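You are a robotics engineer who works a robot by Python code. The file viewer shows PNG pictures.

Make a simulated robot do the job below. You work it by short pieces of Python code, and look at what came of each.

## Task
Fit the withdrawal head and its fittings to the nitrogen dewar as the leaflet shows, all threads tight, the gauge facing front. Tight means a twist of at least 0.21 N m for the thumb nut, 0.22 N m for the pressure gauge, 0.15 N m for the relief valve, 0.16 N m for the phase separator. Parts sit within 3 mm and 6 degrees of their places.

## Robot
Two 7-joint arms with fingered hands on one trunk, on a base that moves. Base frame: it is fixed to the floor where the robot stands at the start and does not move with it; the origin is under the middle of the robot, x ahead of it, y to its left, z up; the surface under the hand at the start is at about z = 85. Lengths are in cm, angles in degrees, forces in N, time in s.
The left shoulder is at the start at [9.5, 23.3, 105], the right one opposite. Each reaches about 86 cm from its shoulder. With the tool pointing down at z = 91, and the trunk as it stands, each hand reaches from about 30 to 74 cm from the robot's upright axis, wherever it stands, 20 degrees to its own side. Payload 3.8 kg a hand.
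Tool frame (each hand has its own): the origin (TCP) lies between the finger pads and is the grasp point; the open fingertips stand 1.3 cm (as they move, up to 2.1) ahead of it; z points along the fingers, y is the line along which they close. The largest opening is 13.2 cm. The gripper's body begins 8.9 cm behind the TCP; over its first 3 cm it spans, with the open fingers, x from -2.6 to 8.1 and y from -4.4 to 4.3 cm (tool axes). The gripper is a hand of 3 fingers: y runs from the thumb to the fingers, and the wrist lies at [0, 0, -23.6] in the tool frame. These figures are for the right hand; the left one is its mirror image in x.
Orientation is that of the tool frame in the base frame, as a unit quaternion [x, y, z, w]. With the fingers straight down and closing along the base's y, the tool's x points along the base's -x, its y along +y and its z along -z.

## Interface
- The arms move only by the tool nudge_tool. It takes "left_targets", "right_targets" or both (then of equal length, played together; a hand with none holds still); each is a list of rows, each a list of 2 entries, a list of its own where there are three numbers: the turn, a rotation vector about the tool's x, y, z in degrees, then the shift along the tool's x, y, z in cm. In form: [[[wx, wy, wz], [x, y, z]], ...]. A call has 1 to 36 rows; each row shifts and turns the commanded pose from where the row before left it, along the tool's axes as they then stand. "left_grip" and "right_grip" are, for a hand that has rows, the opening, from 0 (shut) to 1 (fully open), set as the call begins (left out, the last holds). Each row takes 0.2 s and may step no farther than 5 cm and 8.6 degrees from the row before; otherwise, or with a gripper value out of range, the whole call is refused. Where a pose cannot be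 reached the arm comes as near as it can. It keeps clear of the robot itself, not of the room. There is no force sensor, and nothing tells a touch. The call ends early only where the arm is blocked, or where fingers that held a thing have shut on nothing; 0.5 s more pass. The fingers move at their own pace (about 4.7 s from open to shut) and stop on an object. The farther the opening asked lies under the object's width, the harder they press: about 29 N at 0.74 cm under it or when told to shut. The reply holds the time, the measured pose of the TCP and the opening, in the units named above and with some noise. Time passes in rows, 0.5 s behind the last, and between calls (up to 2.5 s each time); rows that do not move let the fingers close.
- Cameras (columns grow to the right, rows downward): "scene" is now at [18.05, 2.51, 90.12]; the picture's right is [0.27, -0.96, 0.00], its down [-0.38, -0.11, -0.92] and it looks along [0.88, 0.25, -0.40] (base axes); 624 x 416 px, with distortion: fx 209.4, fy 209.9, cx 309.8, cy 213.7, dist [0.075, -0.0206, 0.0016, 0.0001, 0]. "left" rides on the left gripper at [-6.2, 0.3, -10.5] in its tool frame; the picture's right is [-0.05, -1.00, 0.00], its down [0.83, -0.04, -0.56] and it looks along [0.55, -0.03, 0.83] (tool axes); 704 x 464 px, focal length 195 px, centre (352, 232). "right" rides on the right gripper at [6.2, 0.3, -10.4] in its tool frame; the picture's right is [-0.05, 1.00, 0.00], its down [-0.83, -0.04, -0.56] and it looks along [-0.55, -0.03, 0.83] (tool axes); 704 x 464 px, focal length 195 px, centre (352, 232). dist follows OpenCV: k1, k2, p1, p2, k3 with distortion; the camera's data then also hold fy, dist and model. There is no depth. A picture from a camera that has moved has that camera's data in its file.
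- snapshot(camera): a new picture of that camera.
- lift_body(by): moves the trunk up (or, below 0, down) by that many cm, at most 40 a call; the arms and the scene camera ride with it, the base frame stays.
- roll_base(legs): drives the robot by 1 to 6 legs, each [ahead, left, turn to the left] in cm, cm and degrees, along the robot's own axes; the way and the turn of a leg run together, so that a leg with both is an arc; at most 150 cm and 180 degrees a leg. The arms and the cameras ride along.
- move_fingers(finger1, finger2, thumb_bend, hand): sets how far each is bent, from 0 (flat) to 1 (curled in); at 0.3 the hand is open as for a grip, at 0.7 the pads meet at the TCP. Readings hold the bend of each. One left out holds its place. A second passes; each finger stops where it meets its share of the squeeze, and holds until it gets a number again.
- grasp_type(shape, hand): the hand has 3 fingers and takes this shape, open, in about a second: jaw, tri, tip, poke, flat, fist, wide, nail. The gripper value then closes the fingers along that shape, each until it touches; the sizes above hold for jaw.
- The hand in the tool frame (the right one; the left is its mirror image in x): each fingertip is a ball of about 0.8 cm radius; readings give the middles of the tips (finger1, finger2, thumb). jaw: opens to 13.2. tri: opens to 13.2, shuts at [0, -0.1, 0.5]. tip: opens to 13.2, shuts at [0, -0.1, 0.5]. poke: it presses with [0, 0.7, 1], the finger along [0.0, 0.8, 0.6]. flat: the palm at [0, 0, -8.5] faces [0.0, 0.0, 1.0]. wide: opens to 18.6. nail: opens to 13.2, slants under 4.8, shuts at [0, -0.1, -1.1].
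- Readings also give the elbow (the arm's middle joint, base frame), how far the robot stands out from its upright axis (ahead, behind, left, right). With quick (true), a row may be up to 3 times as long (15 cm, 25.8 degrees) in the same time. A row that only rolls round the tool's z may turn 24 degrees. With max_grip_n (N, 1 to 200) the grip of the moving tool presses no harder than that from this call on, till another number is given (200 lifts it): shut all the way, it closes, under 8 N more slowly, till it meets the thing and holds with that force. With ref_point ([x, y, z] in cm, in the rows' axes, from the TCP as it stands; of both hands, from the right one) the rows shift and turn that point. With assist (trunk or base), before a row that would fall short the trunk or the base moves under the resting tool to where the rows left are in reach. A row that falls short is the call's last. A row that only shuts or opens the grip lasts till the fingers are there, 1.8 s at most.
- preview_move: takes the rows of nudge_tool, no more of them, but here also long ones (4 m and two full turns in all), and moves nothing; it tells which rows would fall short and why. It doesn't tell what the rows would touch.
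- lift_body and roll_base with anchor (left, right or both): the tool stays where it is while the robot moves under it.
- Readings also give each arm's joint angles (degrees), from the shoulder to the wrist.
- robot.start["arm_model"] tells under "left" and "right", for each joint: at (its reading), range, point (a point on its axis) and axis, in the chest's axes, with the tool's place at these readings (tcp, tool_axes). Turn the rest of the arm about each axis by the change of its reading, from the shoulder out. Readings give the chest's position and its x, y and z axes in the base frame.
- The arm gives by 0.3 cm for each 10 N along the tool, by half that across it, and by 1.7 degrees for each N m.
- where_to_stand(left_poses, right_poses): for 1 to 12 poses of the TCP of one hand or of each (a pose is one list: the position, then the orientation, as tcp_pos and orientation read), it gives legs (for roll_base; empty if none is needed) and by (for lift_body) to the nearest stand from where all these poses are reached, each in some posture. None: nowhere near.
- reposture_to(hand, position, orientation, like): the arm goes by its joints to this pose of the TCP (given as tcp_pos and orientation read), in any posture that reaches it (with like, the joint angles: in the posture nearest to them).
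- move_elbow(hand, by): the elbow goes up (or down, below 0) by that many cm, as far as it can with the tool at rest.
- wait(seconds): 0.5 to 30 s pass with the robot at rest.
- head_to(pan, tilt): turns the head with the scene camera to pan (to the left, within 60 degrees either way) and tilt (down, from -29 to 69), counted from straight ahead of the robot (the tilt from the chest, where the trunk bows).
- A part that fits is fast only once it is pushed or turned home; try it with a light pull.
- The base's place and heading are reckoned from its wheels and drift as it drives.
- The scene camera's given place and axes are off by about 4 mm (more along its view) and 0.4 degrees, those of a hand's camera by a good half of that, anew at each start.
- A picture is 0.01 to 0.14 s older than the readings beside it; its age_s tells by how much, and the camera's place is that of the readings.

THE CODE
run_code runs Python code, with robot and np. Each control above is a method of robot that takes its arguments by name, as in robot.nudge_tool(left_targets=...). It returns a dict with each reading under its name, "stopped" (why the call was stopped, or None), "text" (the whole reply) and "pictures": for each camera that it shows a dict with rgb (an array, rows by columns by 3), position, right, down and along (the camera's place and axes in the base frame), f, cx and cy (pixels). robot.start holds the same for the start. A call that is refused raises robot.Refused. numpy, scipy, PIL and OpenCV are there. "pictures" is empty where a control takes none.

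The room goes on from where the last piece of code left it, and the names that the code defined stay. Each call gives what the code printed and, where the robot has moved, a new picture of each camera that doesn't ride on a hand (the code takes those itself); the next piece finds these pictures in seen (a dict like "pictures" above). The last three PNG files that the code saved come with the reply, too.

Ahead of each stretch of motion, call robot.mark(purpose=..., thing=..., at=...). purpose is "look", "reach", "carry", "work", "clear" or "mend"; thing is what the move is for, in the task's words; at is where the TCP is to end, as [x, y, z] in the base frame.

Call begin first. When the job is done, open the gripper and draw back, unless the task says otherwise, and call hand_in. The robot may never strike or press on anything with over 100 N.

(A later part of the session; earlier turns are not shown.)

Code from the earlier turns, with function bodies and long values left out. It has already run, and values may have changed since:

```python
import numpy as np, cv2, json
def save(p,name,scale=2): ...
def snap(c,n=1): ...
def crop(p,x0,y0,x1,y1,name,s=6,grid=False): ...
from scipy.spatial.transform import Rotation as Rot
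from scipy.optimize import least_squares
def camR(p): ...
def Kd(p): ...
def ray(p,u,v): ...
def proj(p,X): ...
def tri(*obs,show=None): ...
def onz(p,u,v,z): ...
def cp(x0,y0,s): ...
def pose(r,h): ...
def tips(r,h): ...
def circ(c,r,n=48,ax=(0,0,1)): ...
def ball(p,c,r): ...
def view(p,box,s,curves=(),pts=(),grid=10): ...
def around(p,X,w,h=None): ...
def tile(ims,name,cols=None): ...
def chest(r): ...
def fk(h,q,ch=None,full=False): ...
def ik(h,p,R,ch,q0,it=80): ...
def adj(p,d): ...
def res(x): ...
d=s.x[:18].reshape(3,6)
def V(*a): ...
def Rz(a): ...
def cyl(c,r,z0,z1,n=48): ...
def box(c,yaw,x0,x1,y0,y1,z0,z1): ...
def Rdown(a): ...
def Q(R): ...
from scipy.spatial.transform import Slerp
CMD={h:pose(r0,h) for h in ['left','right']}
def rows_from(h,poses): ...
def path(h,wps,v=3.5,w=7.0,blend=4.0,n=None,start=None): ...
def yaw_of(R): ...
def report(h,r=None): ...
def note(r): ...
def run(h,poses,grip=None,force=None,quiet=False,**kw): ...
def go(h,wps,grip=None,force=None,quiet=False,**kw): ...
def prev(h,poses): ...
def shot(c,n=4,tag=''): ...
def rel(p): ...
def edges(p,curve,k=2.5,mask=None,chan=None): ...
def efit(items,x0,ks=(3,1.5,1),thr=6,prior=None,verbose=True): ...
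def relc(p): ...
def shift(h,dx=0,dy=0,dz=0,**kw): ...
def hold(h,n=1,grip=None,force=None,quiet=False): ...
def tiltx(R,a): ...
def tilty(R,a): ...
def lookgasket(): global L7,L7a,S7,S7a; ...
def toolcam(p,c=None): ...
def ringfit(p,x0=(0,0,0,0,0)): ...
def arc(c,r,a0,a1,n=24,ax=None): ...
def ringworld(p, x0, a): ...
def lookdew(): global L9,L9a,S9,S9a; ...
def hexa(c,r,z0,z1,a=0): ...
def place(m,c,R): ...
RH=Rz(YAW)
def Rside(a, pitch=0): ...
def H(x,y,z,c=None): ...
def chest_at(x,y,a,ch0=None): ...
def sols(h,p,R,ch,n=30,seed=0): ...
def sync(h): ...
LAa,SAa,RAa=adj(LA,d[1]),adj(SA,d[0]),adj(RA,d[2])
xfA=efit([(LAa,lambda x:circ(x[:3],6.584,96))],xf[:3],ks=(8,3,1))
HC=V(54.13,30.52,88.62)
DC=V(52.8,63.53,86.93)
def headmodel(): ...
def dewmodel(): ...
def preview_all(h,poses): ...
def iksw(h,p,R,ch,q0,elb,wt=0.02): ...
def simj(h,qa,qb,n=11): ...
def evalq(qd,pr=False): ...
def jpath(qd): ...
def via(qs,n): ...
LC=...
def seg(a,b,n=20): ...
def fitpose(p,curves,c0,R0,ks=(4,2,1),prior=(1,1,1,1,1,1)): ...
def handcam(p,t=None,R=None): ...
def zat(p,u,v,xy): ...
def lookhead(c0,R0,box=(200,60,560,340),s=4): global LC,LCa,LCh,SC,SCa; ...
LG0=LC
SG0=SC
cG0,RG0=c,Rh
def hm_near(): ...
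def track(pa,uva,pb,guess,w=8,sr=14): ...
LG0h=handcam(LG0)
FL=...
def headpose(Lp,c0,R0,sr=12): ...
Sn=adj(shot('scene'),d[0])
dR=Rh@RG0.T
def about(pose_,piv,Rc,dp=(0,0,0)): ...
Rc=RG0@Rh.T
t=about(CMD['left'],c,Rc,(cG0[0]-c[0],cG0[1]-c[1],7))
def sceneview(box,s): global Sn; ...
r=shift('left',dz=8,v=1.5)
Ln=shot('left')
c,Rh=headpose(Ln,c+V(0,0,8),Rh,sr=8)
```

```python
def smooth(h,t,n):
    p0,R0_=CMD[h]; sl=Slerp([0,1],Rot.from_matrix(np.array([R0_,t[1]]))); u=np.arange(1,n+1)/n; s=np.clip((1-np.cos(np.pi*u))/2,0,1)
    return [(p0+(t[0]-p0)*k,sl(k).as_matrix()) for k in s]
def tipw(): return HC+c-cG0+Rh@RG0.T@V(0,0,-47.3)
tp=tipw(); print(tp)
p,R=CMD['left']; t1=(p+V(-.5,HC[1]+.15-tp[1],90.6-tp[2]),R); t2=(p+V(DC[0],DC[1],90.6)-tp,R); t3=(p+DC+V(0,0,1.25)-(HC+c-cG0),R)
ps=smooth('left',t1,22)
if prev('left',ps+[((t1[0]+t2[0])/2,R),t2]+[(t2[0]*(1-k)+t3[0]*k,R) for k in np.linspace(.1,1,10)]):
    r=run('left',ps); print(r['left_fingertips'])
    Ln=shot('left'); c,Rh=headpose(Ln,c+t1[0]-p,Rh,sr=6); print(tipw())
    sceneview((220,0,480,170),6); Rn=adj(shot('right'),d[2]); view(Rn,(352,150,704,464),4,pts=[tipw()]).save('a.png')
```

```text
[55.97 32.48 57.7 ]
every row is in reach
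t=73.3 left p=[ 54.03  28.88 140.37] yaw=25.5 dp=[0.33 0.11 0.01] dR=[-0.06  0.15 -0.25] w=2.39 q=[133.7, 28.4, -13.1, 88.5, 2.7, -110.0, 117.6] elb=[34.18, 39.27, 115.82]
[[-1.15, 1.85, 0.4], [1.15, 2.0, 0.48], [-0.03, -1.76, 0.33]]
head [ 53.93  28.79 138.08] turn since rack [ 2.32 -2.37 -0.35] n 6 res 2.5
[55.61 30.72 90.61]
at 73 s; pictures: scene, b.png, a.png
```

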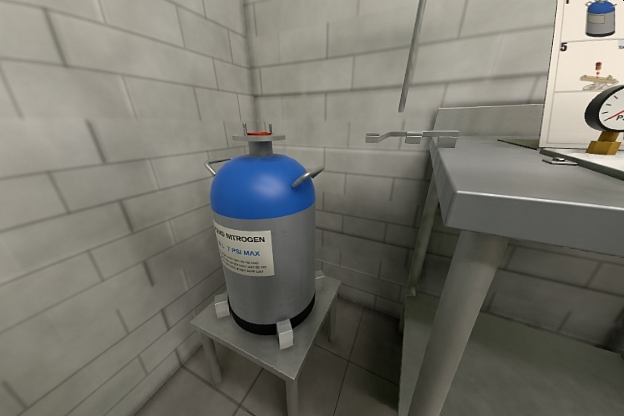

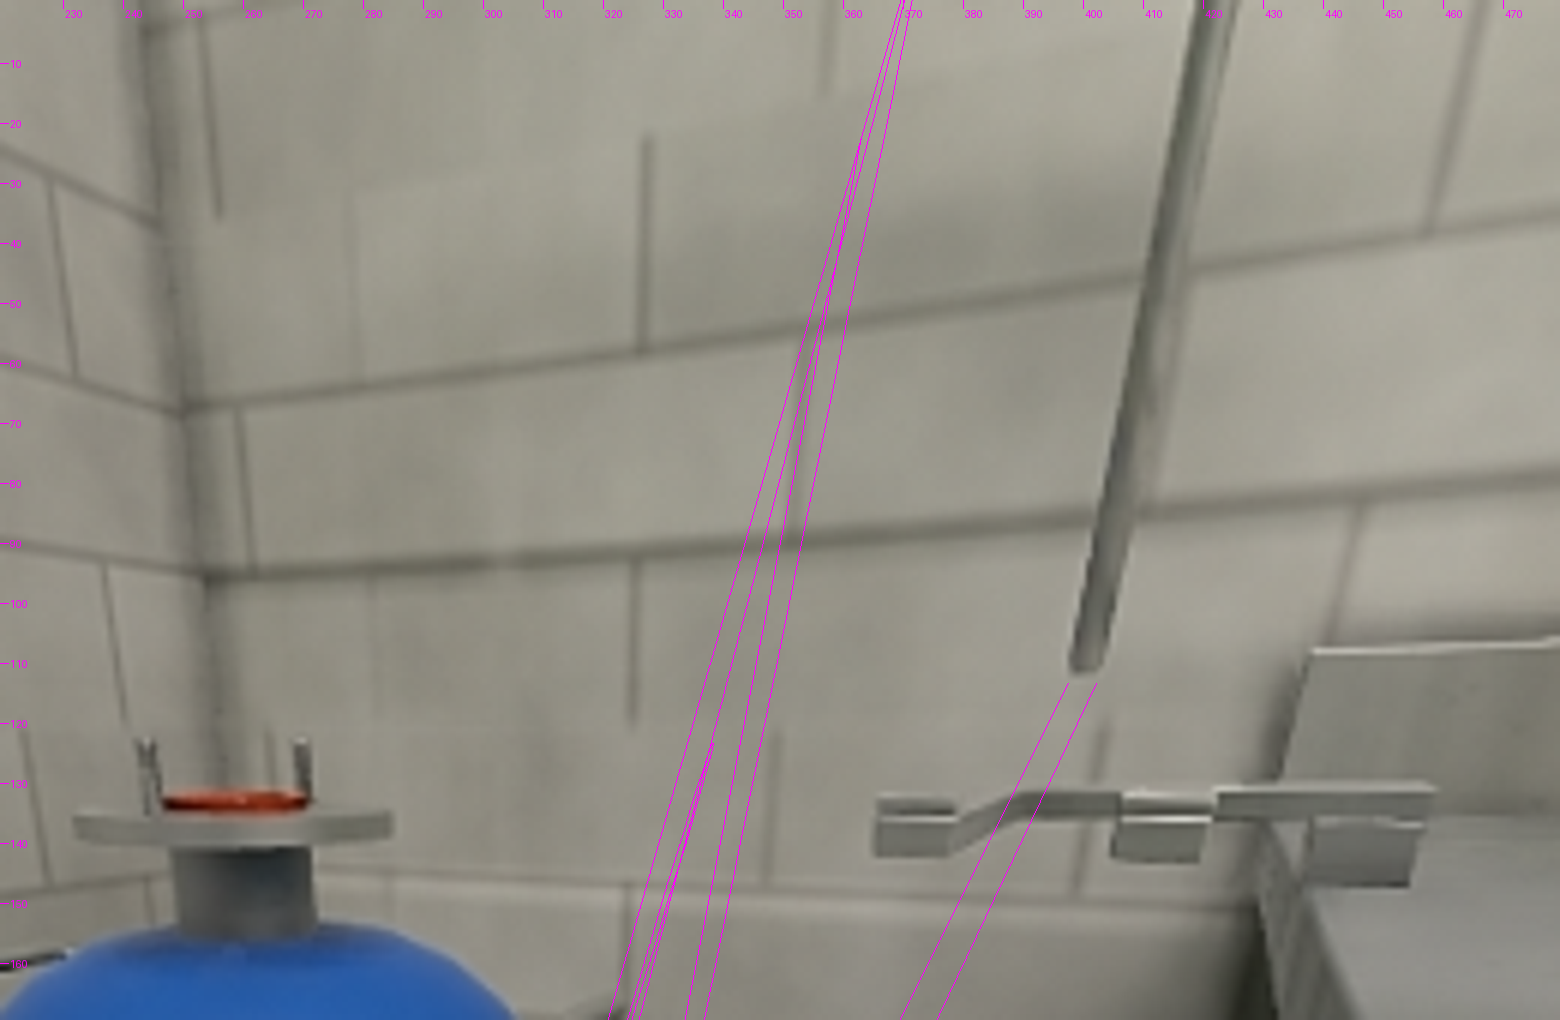

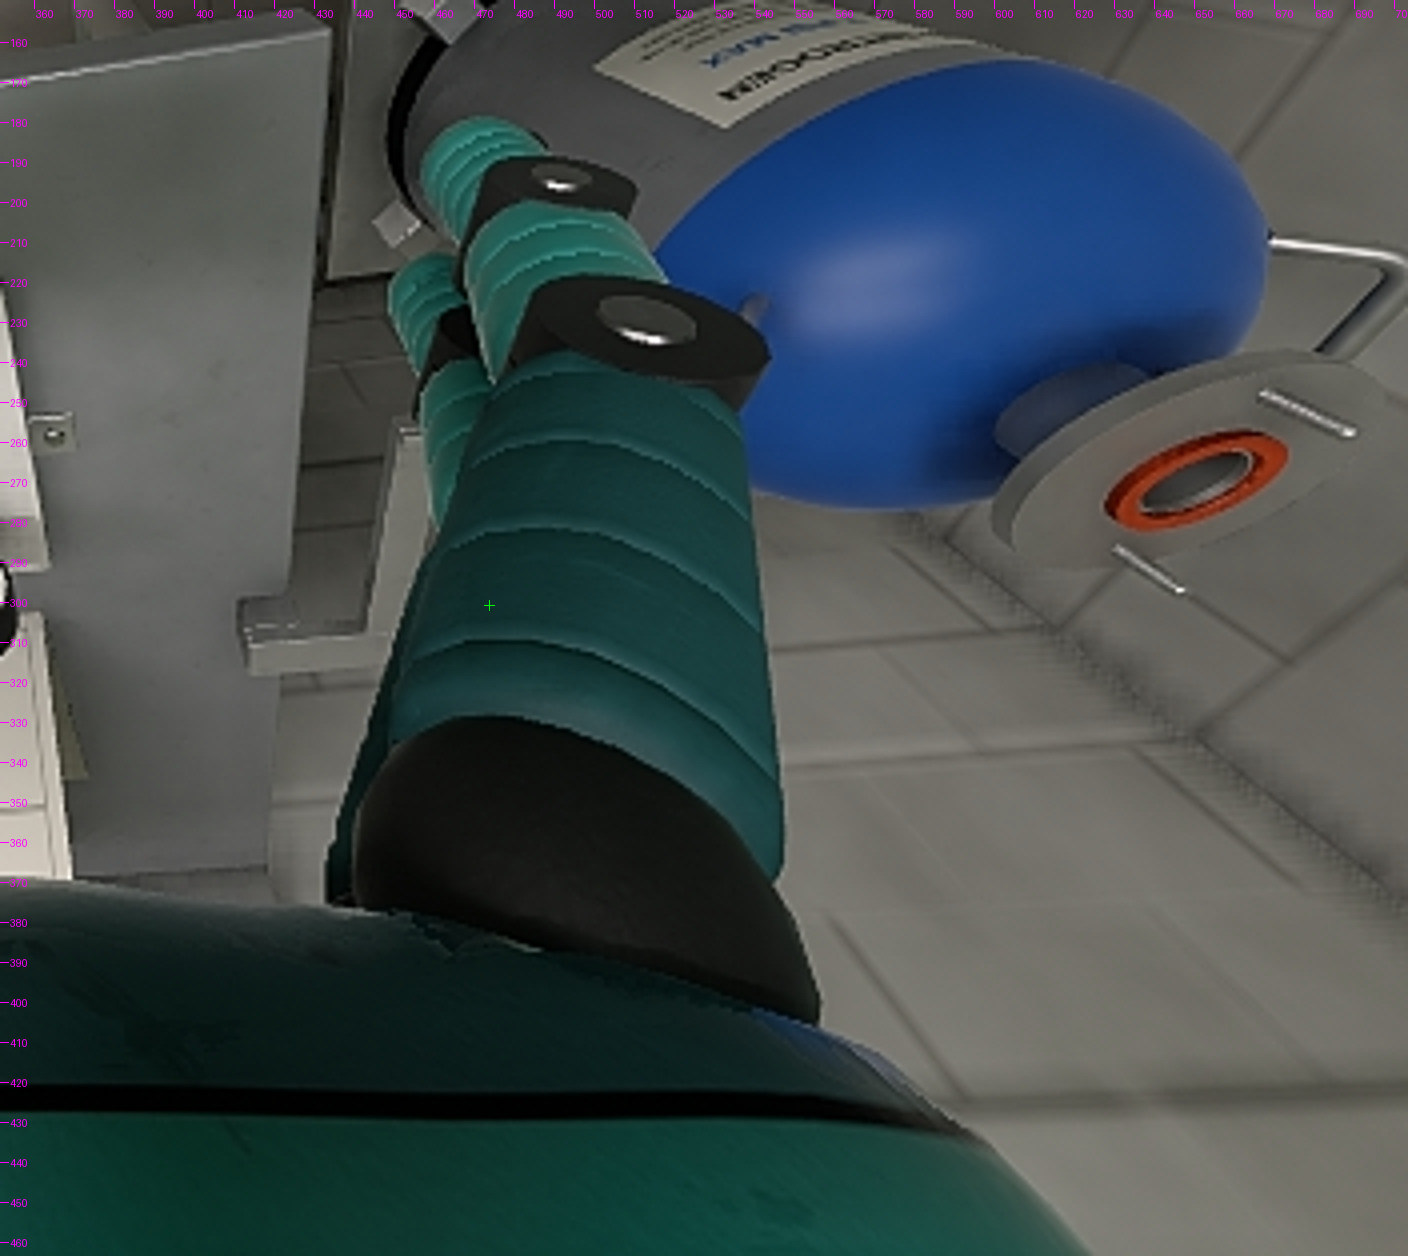

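```python
p,R=CMD['left']; tp=tipw()+V(.3,0,.5); t2=(p+V(DC[0],DC[1],89.0)-tp,R)
r=run('left',smooth('left',t2,26)); print(r['left_fingertips'])
Ln=shot('left'); c,Rh=headpose(Ln,c+t2[0]-p,Rh,sr=6); print(tipw())
def neckviews():
    global Sn,Rn
    Sn=adj(shot('scene'),d[0]); Rn=adj(shot('right'),d[2])
    view(Sn,(220,85,300,150),12,pts=[DC+V(0,0,2.07)]).save('b.png'); view(Rn,(590,225,704,325),9,pts=[DC+V(0,0,2.07)]).save('a.png')
neckviews()
```

```text
t=79.4 left p=[ 50.75  61.65 138.08] yaw=26.1 dp=[ 0.16  0.07 -0.17] dR=[-0.15  0.14 -0.32] w=2.38 q=[115.7, 57.3, 19.9, 94.0, 25.1, -106.6, 91.4] elb=[30.74, 57.75, 110.65]
[[-1.15, 1.85, 0.4], [1.15, 2.0, 0.48], [-0.03, -1.76, 0.33]]
head [ 50.81  61.56 136.01] turn since rack [ 2.31 -2.32 -0.13] n 6 res 2.9
[52.45 63.48 88.54]
at 79 s; pictures: scene, b.png, a.png
```

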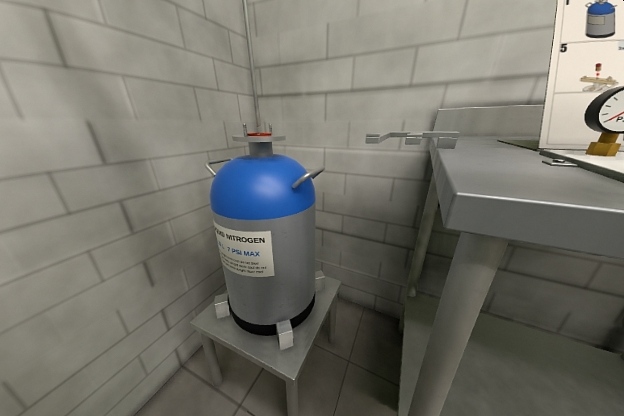

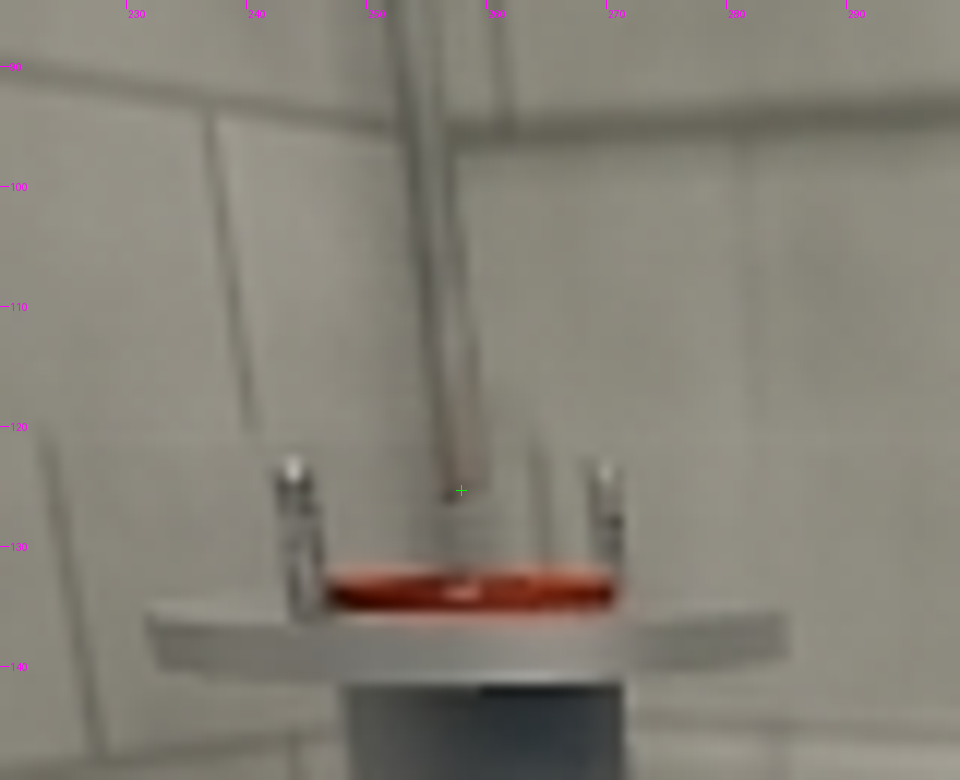

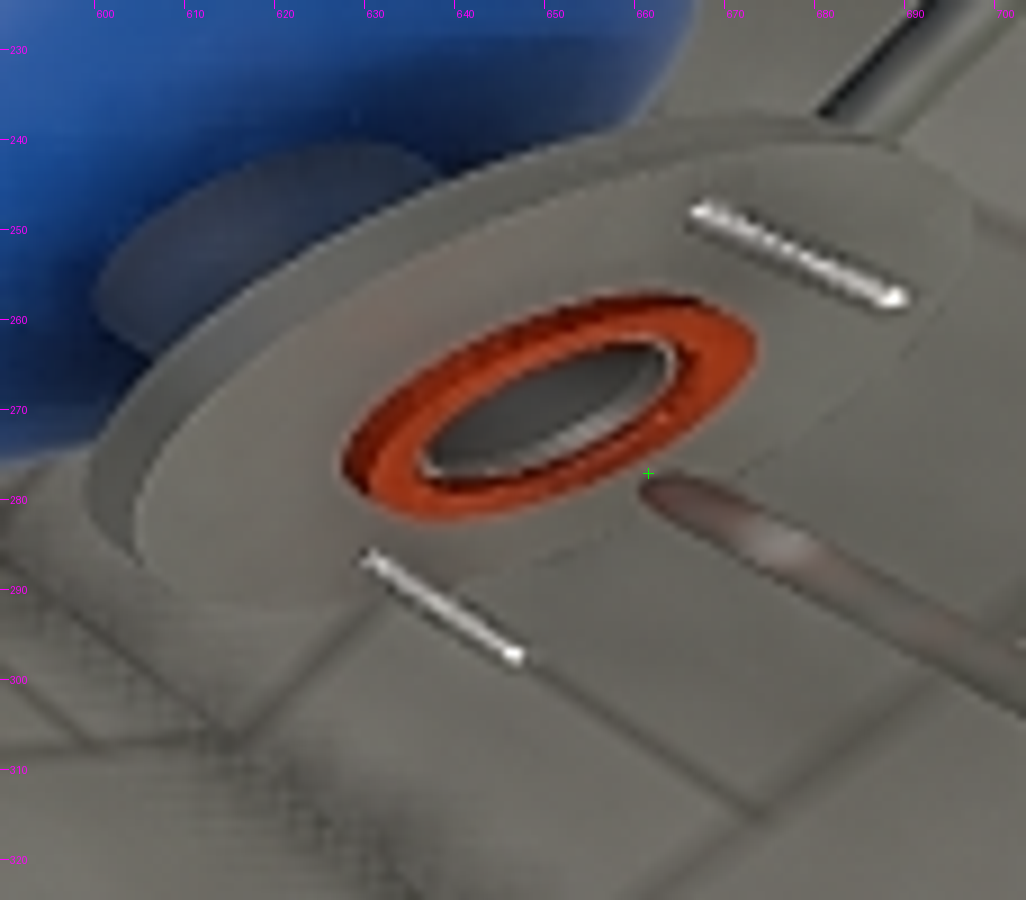

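```python
tp=tri((Sn,258.2,126),(Rn,664.5,278.3),show='tip'); nk=tri((Sn,258.6,132.7),(Rn,650.3,270),show='neck')
p,R=CMD['left']; dxy=(nk-tp)*[1,1,0]
r=go('left',[(p+dxy+V(0,0,-1.1),R),(p+dxy+V(.08,.08,-3.6),R)],v=0.7,blend=.6)
Ln=shot('left'); c,Rh=headpose(Ln,c+CMD['left'][0]-p,Rh,sr=6); print(tipw()); neckviews()
```

```text
tip [53.13 63.99 88.96] [(-0.7, -0.5), (-2.1, -0.1)]
neck [52.7  63.5  87.34] [(-0.1, -0.1), (-0.4, -0.0)]
t=81.4 left p=[ 50.42  61.14 134.38] yaw=26.1 dp=[ 0.18 -0.03 -0.27] dR=[-0.15  0.14 -0.32] w=2.38 q=[108.6, 55.3, 24.1, 101.7, 25.7, -108.1, 92.5] elb=[30.98, 57.74, 107.14]
head [ 50.48  61.14 132.41] turn since rack [ 2.25 -2.54  0.12] n 6 res 3.1
[52.29 63.02 84.95]
at 81 s; pictures: scene, b.png, a.png
```

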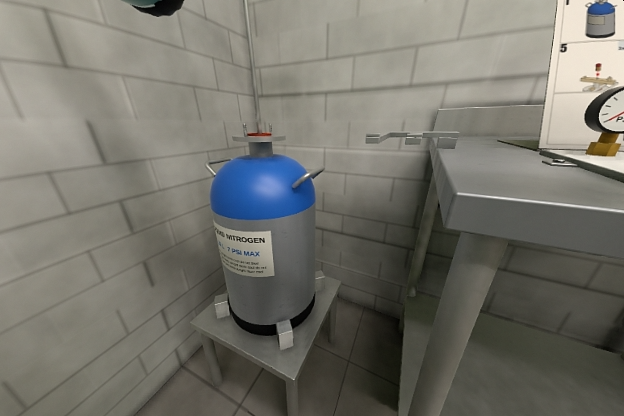

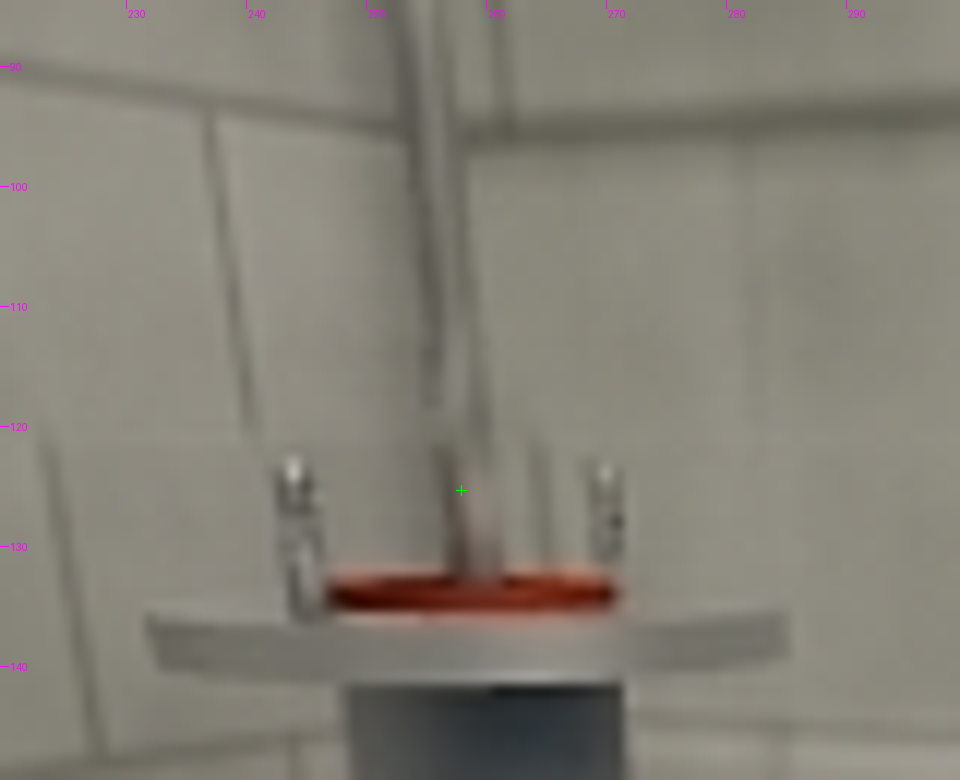

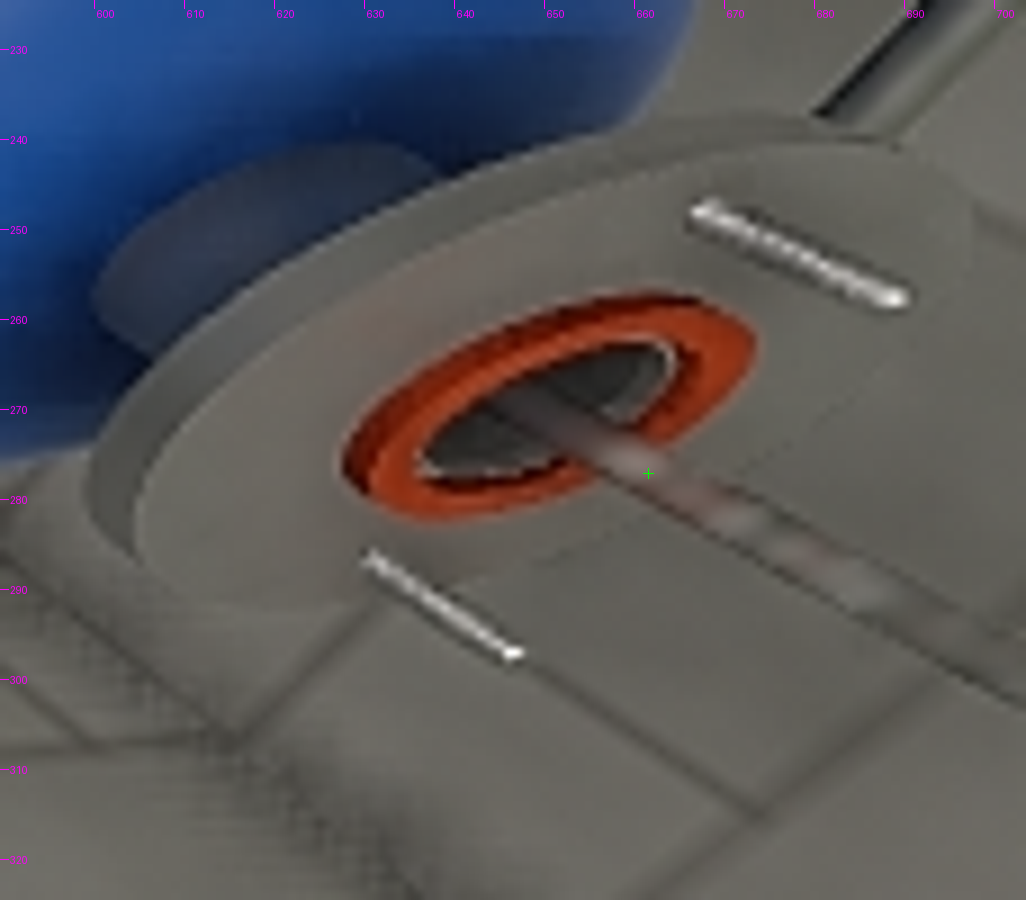

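```python
p,R=CMD['left']; t3=(p+DC+V(-.2,-.2,5.7)-(HC+c-cG0),R)
ps=smooth('left',t3,26)
if prev('left',ps):
    r=run('left',ps); print(r['left_fingertips'])
    Ln=shot('left'); c,Rh=headpose(Ln,c+CMD['left'][0]-p,Rh,sr=6)
    def seatviews():
        global Sn,Rn
        Sn=adj(shot('scene'),d[0]); Rn=adj(shot('right'),d[2])
        view(Sn,(215,80,305,150),13).save('b.png'); view(Rn,(590,215,704,335),9).save('c.png'); view(Ln,(240,190,470,380),6).save('a.png')
    seatviews()
```

```text
every row is in reach
t=87.0 left p=[52.68 63.2  94.82] yaw=25.1 dp=[ 0.04 -0.13 -0.29] dR=[-0.16  0.47 -0.17] w=2.35 q=[48.3, 15.6, 47.4, 126.1, 31.2, -69.2, 73.0] elb=[14.88, 48.73, 73.27]
[[-1.17, 1.78, 0.45], [1.15, 2.0, 0.48], [-0.03, -1.76, 0.33]]
head [53.06 63.35 92.85] turn since rack [ 2.53 -3.8   0.7 ] n 6 res 2.8
at 87 s; pictures: scene, b.png, c.png, a.png
```

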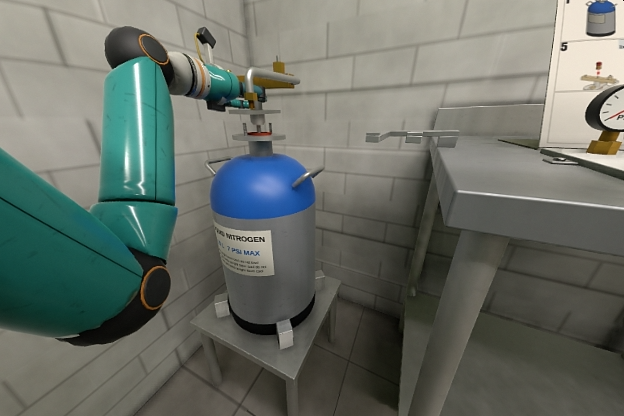

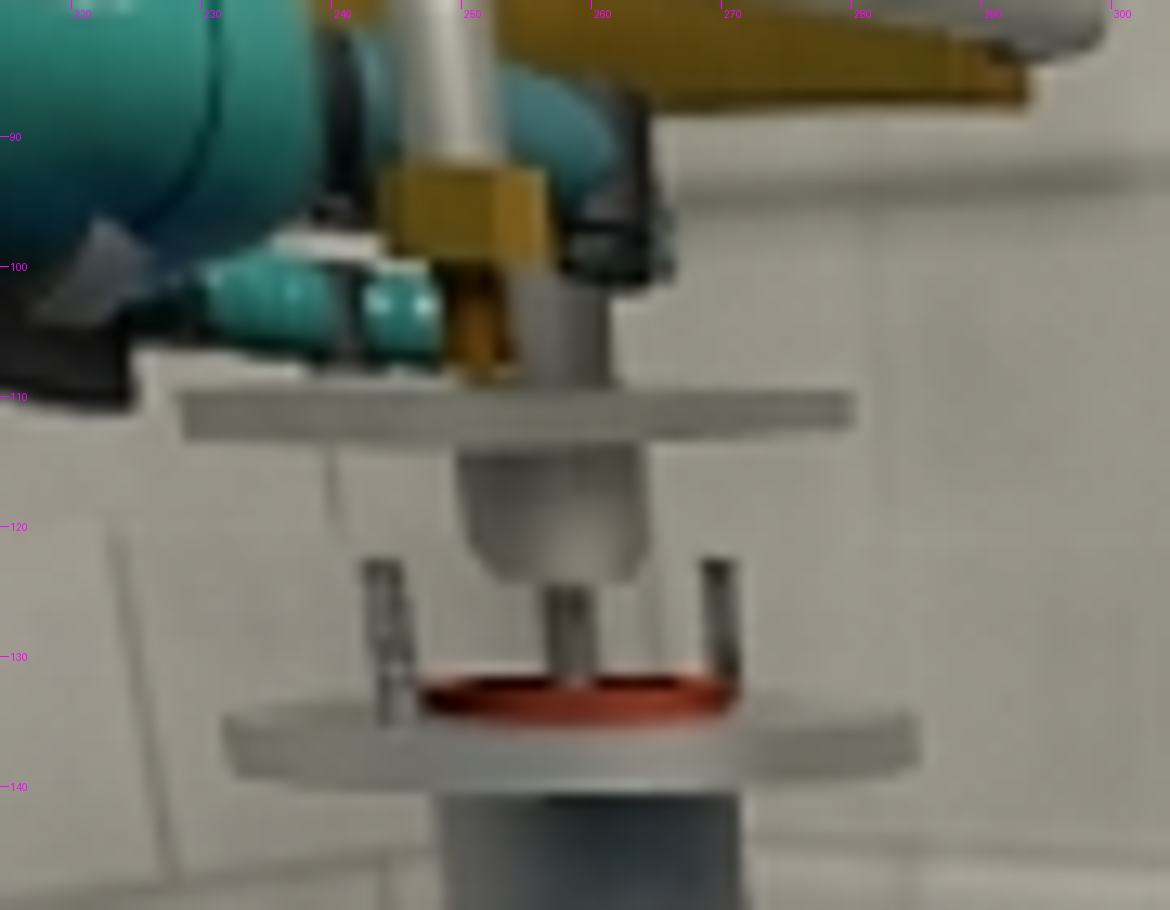

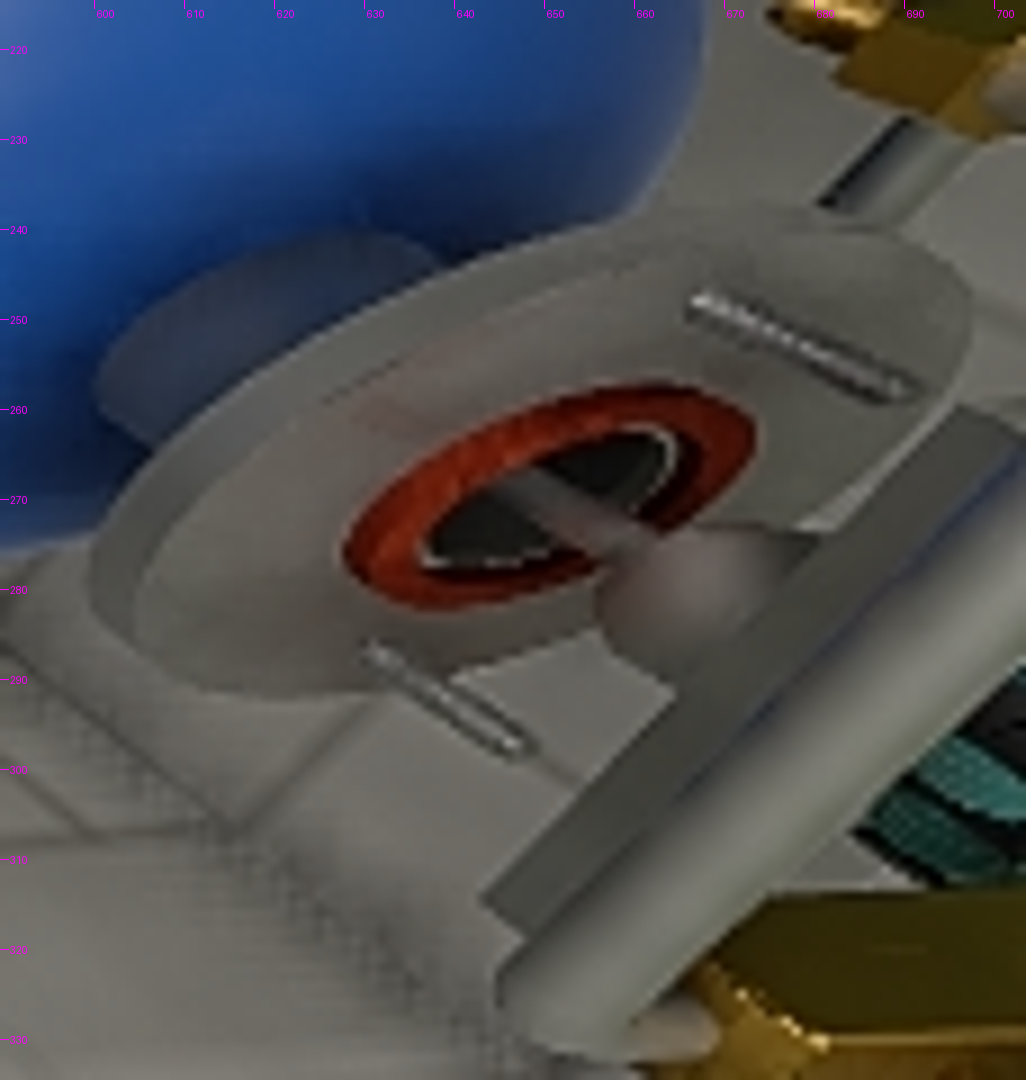

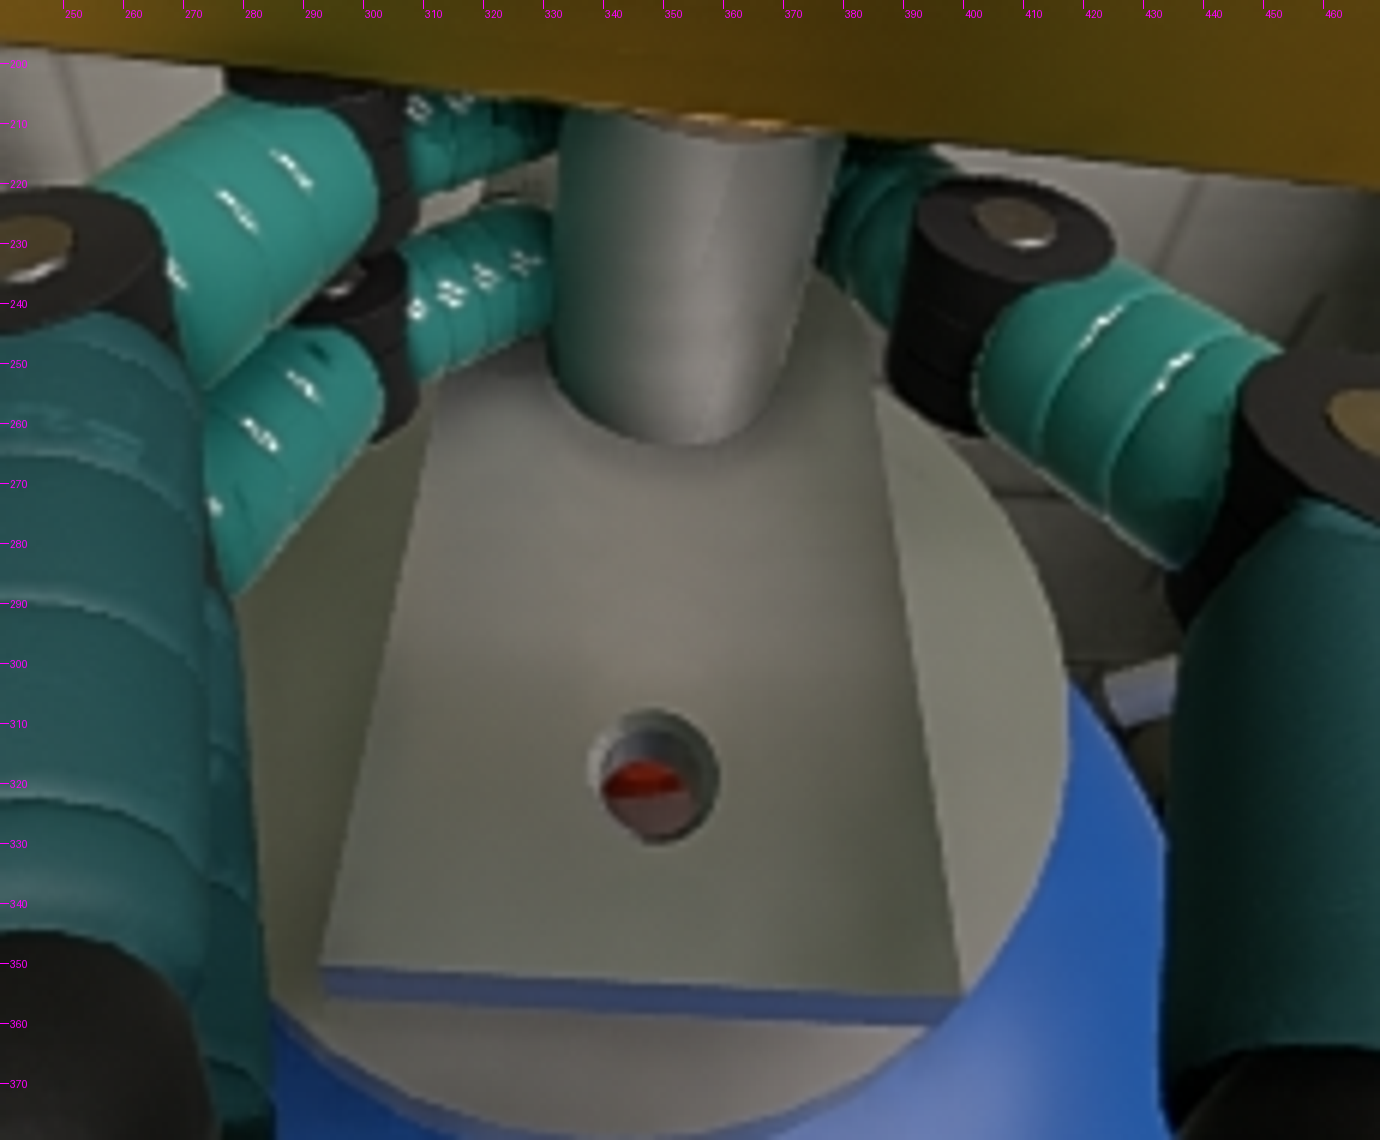

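```python
sB=onz(LAa,356.7,130.5,xfA[2]+2.6); sF=onz(LAa,349.3,253.6,xfA[2]+2.6); print('studs',sB,sF,np.linalg.norm(sB-sF),np.degrees(np.arctan2(*(sB-sF)[1::-1])))
HE=[seg((-1.15,8,4.25),(-1.15,2,4.25)),seg((-1.15,-2,4.25),(-1.15,-9.5,4.25)),seg((-1.15,8.55,4.5),(-1.15,8.55,6.4),10),seg((-1.15,-9.95,4.5),(-1.15,-9.95,6.4),10),seg((1.15,6,6.7),(1.15,-5,6.7)),
    seg((-6.6,2.2,0),(-6.6,-2.2,0),16),seg((-6.3,2.5,0),(-1,2.5,0),20),seg((-6.3,-2.5,0),(-1,-2.5,0),20),circ([-5,0,0],.57,24)]
def relpose(Lp,c0,R0,f0):
    ph=handcam(Lp); c1,R1=fitpose(ph,HE,c0,R0,ks=(4,2,1),prior=(1,1,1,2,2,2))
    f=efit([(ph,lambda x:arc(x,6.584,125,330,70))],f0,ks=(5,2,1),thr=4)
    print('turn since rack',np.degrees(Rot.from_matrix(R1@RG1.T).as_rotvec()),'yaw',np.degrees(np.arctan2(R1[1,0],R1[0,0])))
    for nm,v in [('front hole',(-5,0,-.8)),('back hole',(5,0,-.8)),('plug',(0,0,-2.4))]: print(nm,RH.T@(c1+R1@V(*v)-f))
    view(ph,(240,190,470,380),6,[c1+k@R1.T for k in HE]+[circ(f,6.584)],pts=[f+RH@V(-5,0,2.6)]).save('a.png')
    return c1,R1,f
cG1,RG1=fitpose(LG0h,HE,cG0,RG0,prior=(1,1,1,2,2,2)); print('rack fit',cG1,np.degrees(Rot.from_matrix(RG1).as_rotvec()))
c1,R1,f=relpose(Ln,c,Rh,DC+cG0-HC+V(0,0,.2))
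```

```text
studs [57.79 64.02 89.62] [47.79 62.98 89.62] 10.044401728668396 5.928031726499406
fit [-0.014, 0.041, 0.002, -0.109, 0.143, -0.28] med 0.18 [19, 19, 0, 9, 20, 16, 20, 19, 23]
rack fit [54.4  30.54 88.87] [ 0.02 -0.03  6.  ]
fit [-0.205, -0.013, -0.002, -0.558, 1.573, -0.953] med 0.18 [18, 20, 0, 10, 19, 16, 20, 20, 21]
fit [53.051, 63.496, 87.378] med 0.12 [61]
turn since rack [ 2.06 -2.39  0.01] yaw 5.967813013282687
front hole [-5.17 -0.14  4.44]
back hole [ 4.82 -0.1   4.9 ]
plug [-0.1  -0.07  3.07]
at 87 s; pictures: a.png
```

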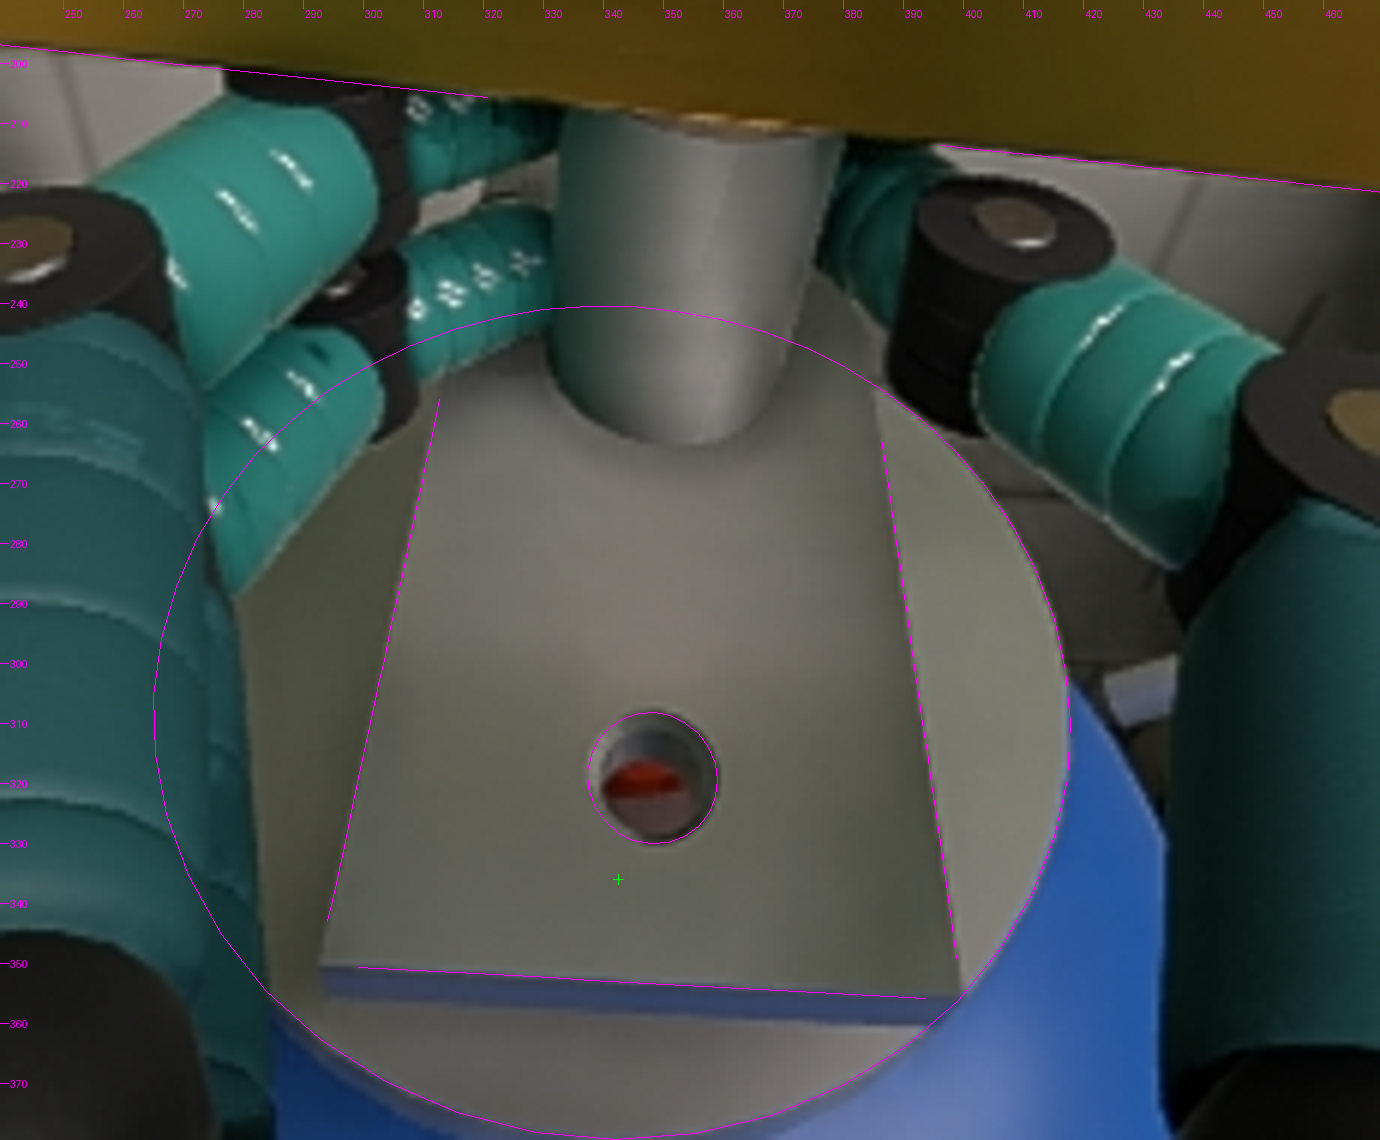

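```python
def step(dx,dy,dz,n=5):
    global Ln,c1,R1,f
    p,R=CMD['left']; dv_=RH@V(dx,dy,dz); r=run('left',smooth('left',(p+dv_,R),n)); print(r['left_fingertips'])
    Ln=shot('left'); seatviews(); c1,R1,f=relpose(Ln,c1+dv_,R1,f)
step(.14,.11,-1.7)
```

```text
t=88.6 left p=[52.79 63.3  93.16] yaw=25.4 dp=[ 0.02 -0.15 -0.25] dR=[-0.25  0.55 -0.24] w=2.35 q=[46.6, 14.0, 47.3, 125.1, 32.0, -66.3, 71.2] elb=[13.84, 47.93, 73.54]
[[-1.17, 1.78, 0.45], [1.15, 2.0, 0.48], [-0.03, -1.76, 0.33]]
fit [0.001, -0.001, 0.0, -0.036, 0.003, -0.03] med 0.19 [18, 20, 0, 9, 19, 16, 20, 20, 23]
fit [53.09, 63.543, 87.374] med 0.15 [51]
turn since rack [ 2.02 -2.39 -0.02] yaw 5.938996502680097
front hole [-5.07 -0.07  2.75]
back hole [ 4.92 -0.04  3.2 ]
plug [-0.   -0.    1.38]
at 89 s; pictures: scene, b.png, c.png, a.png
```

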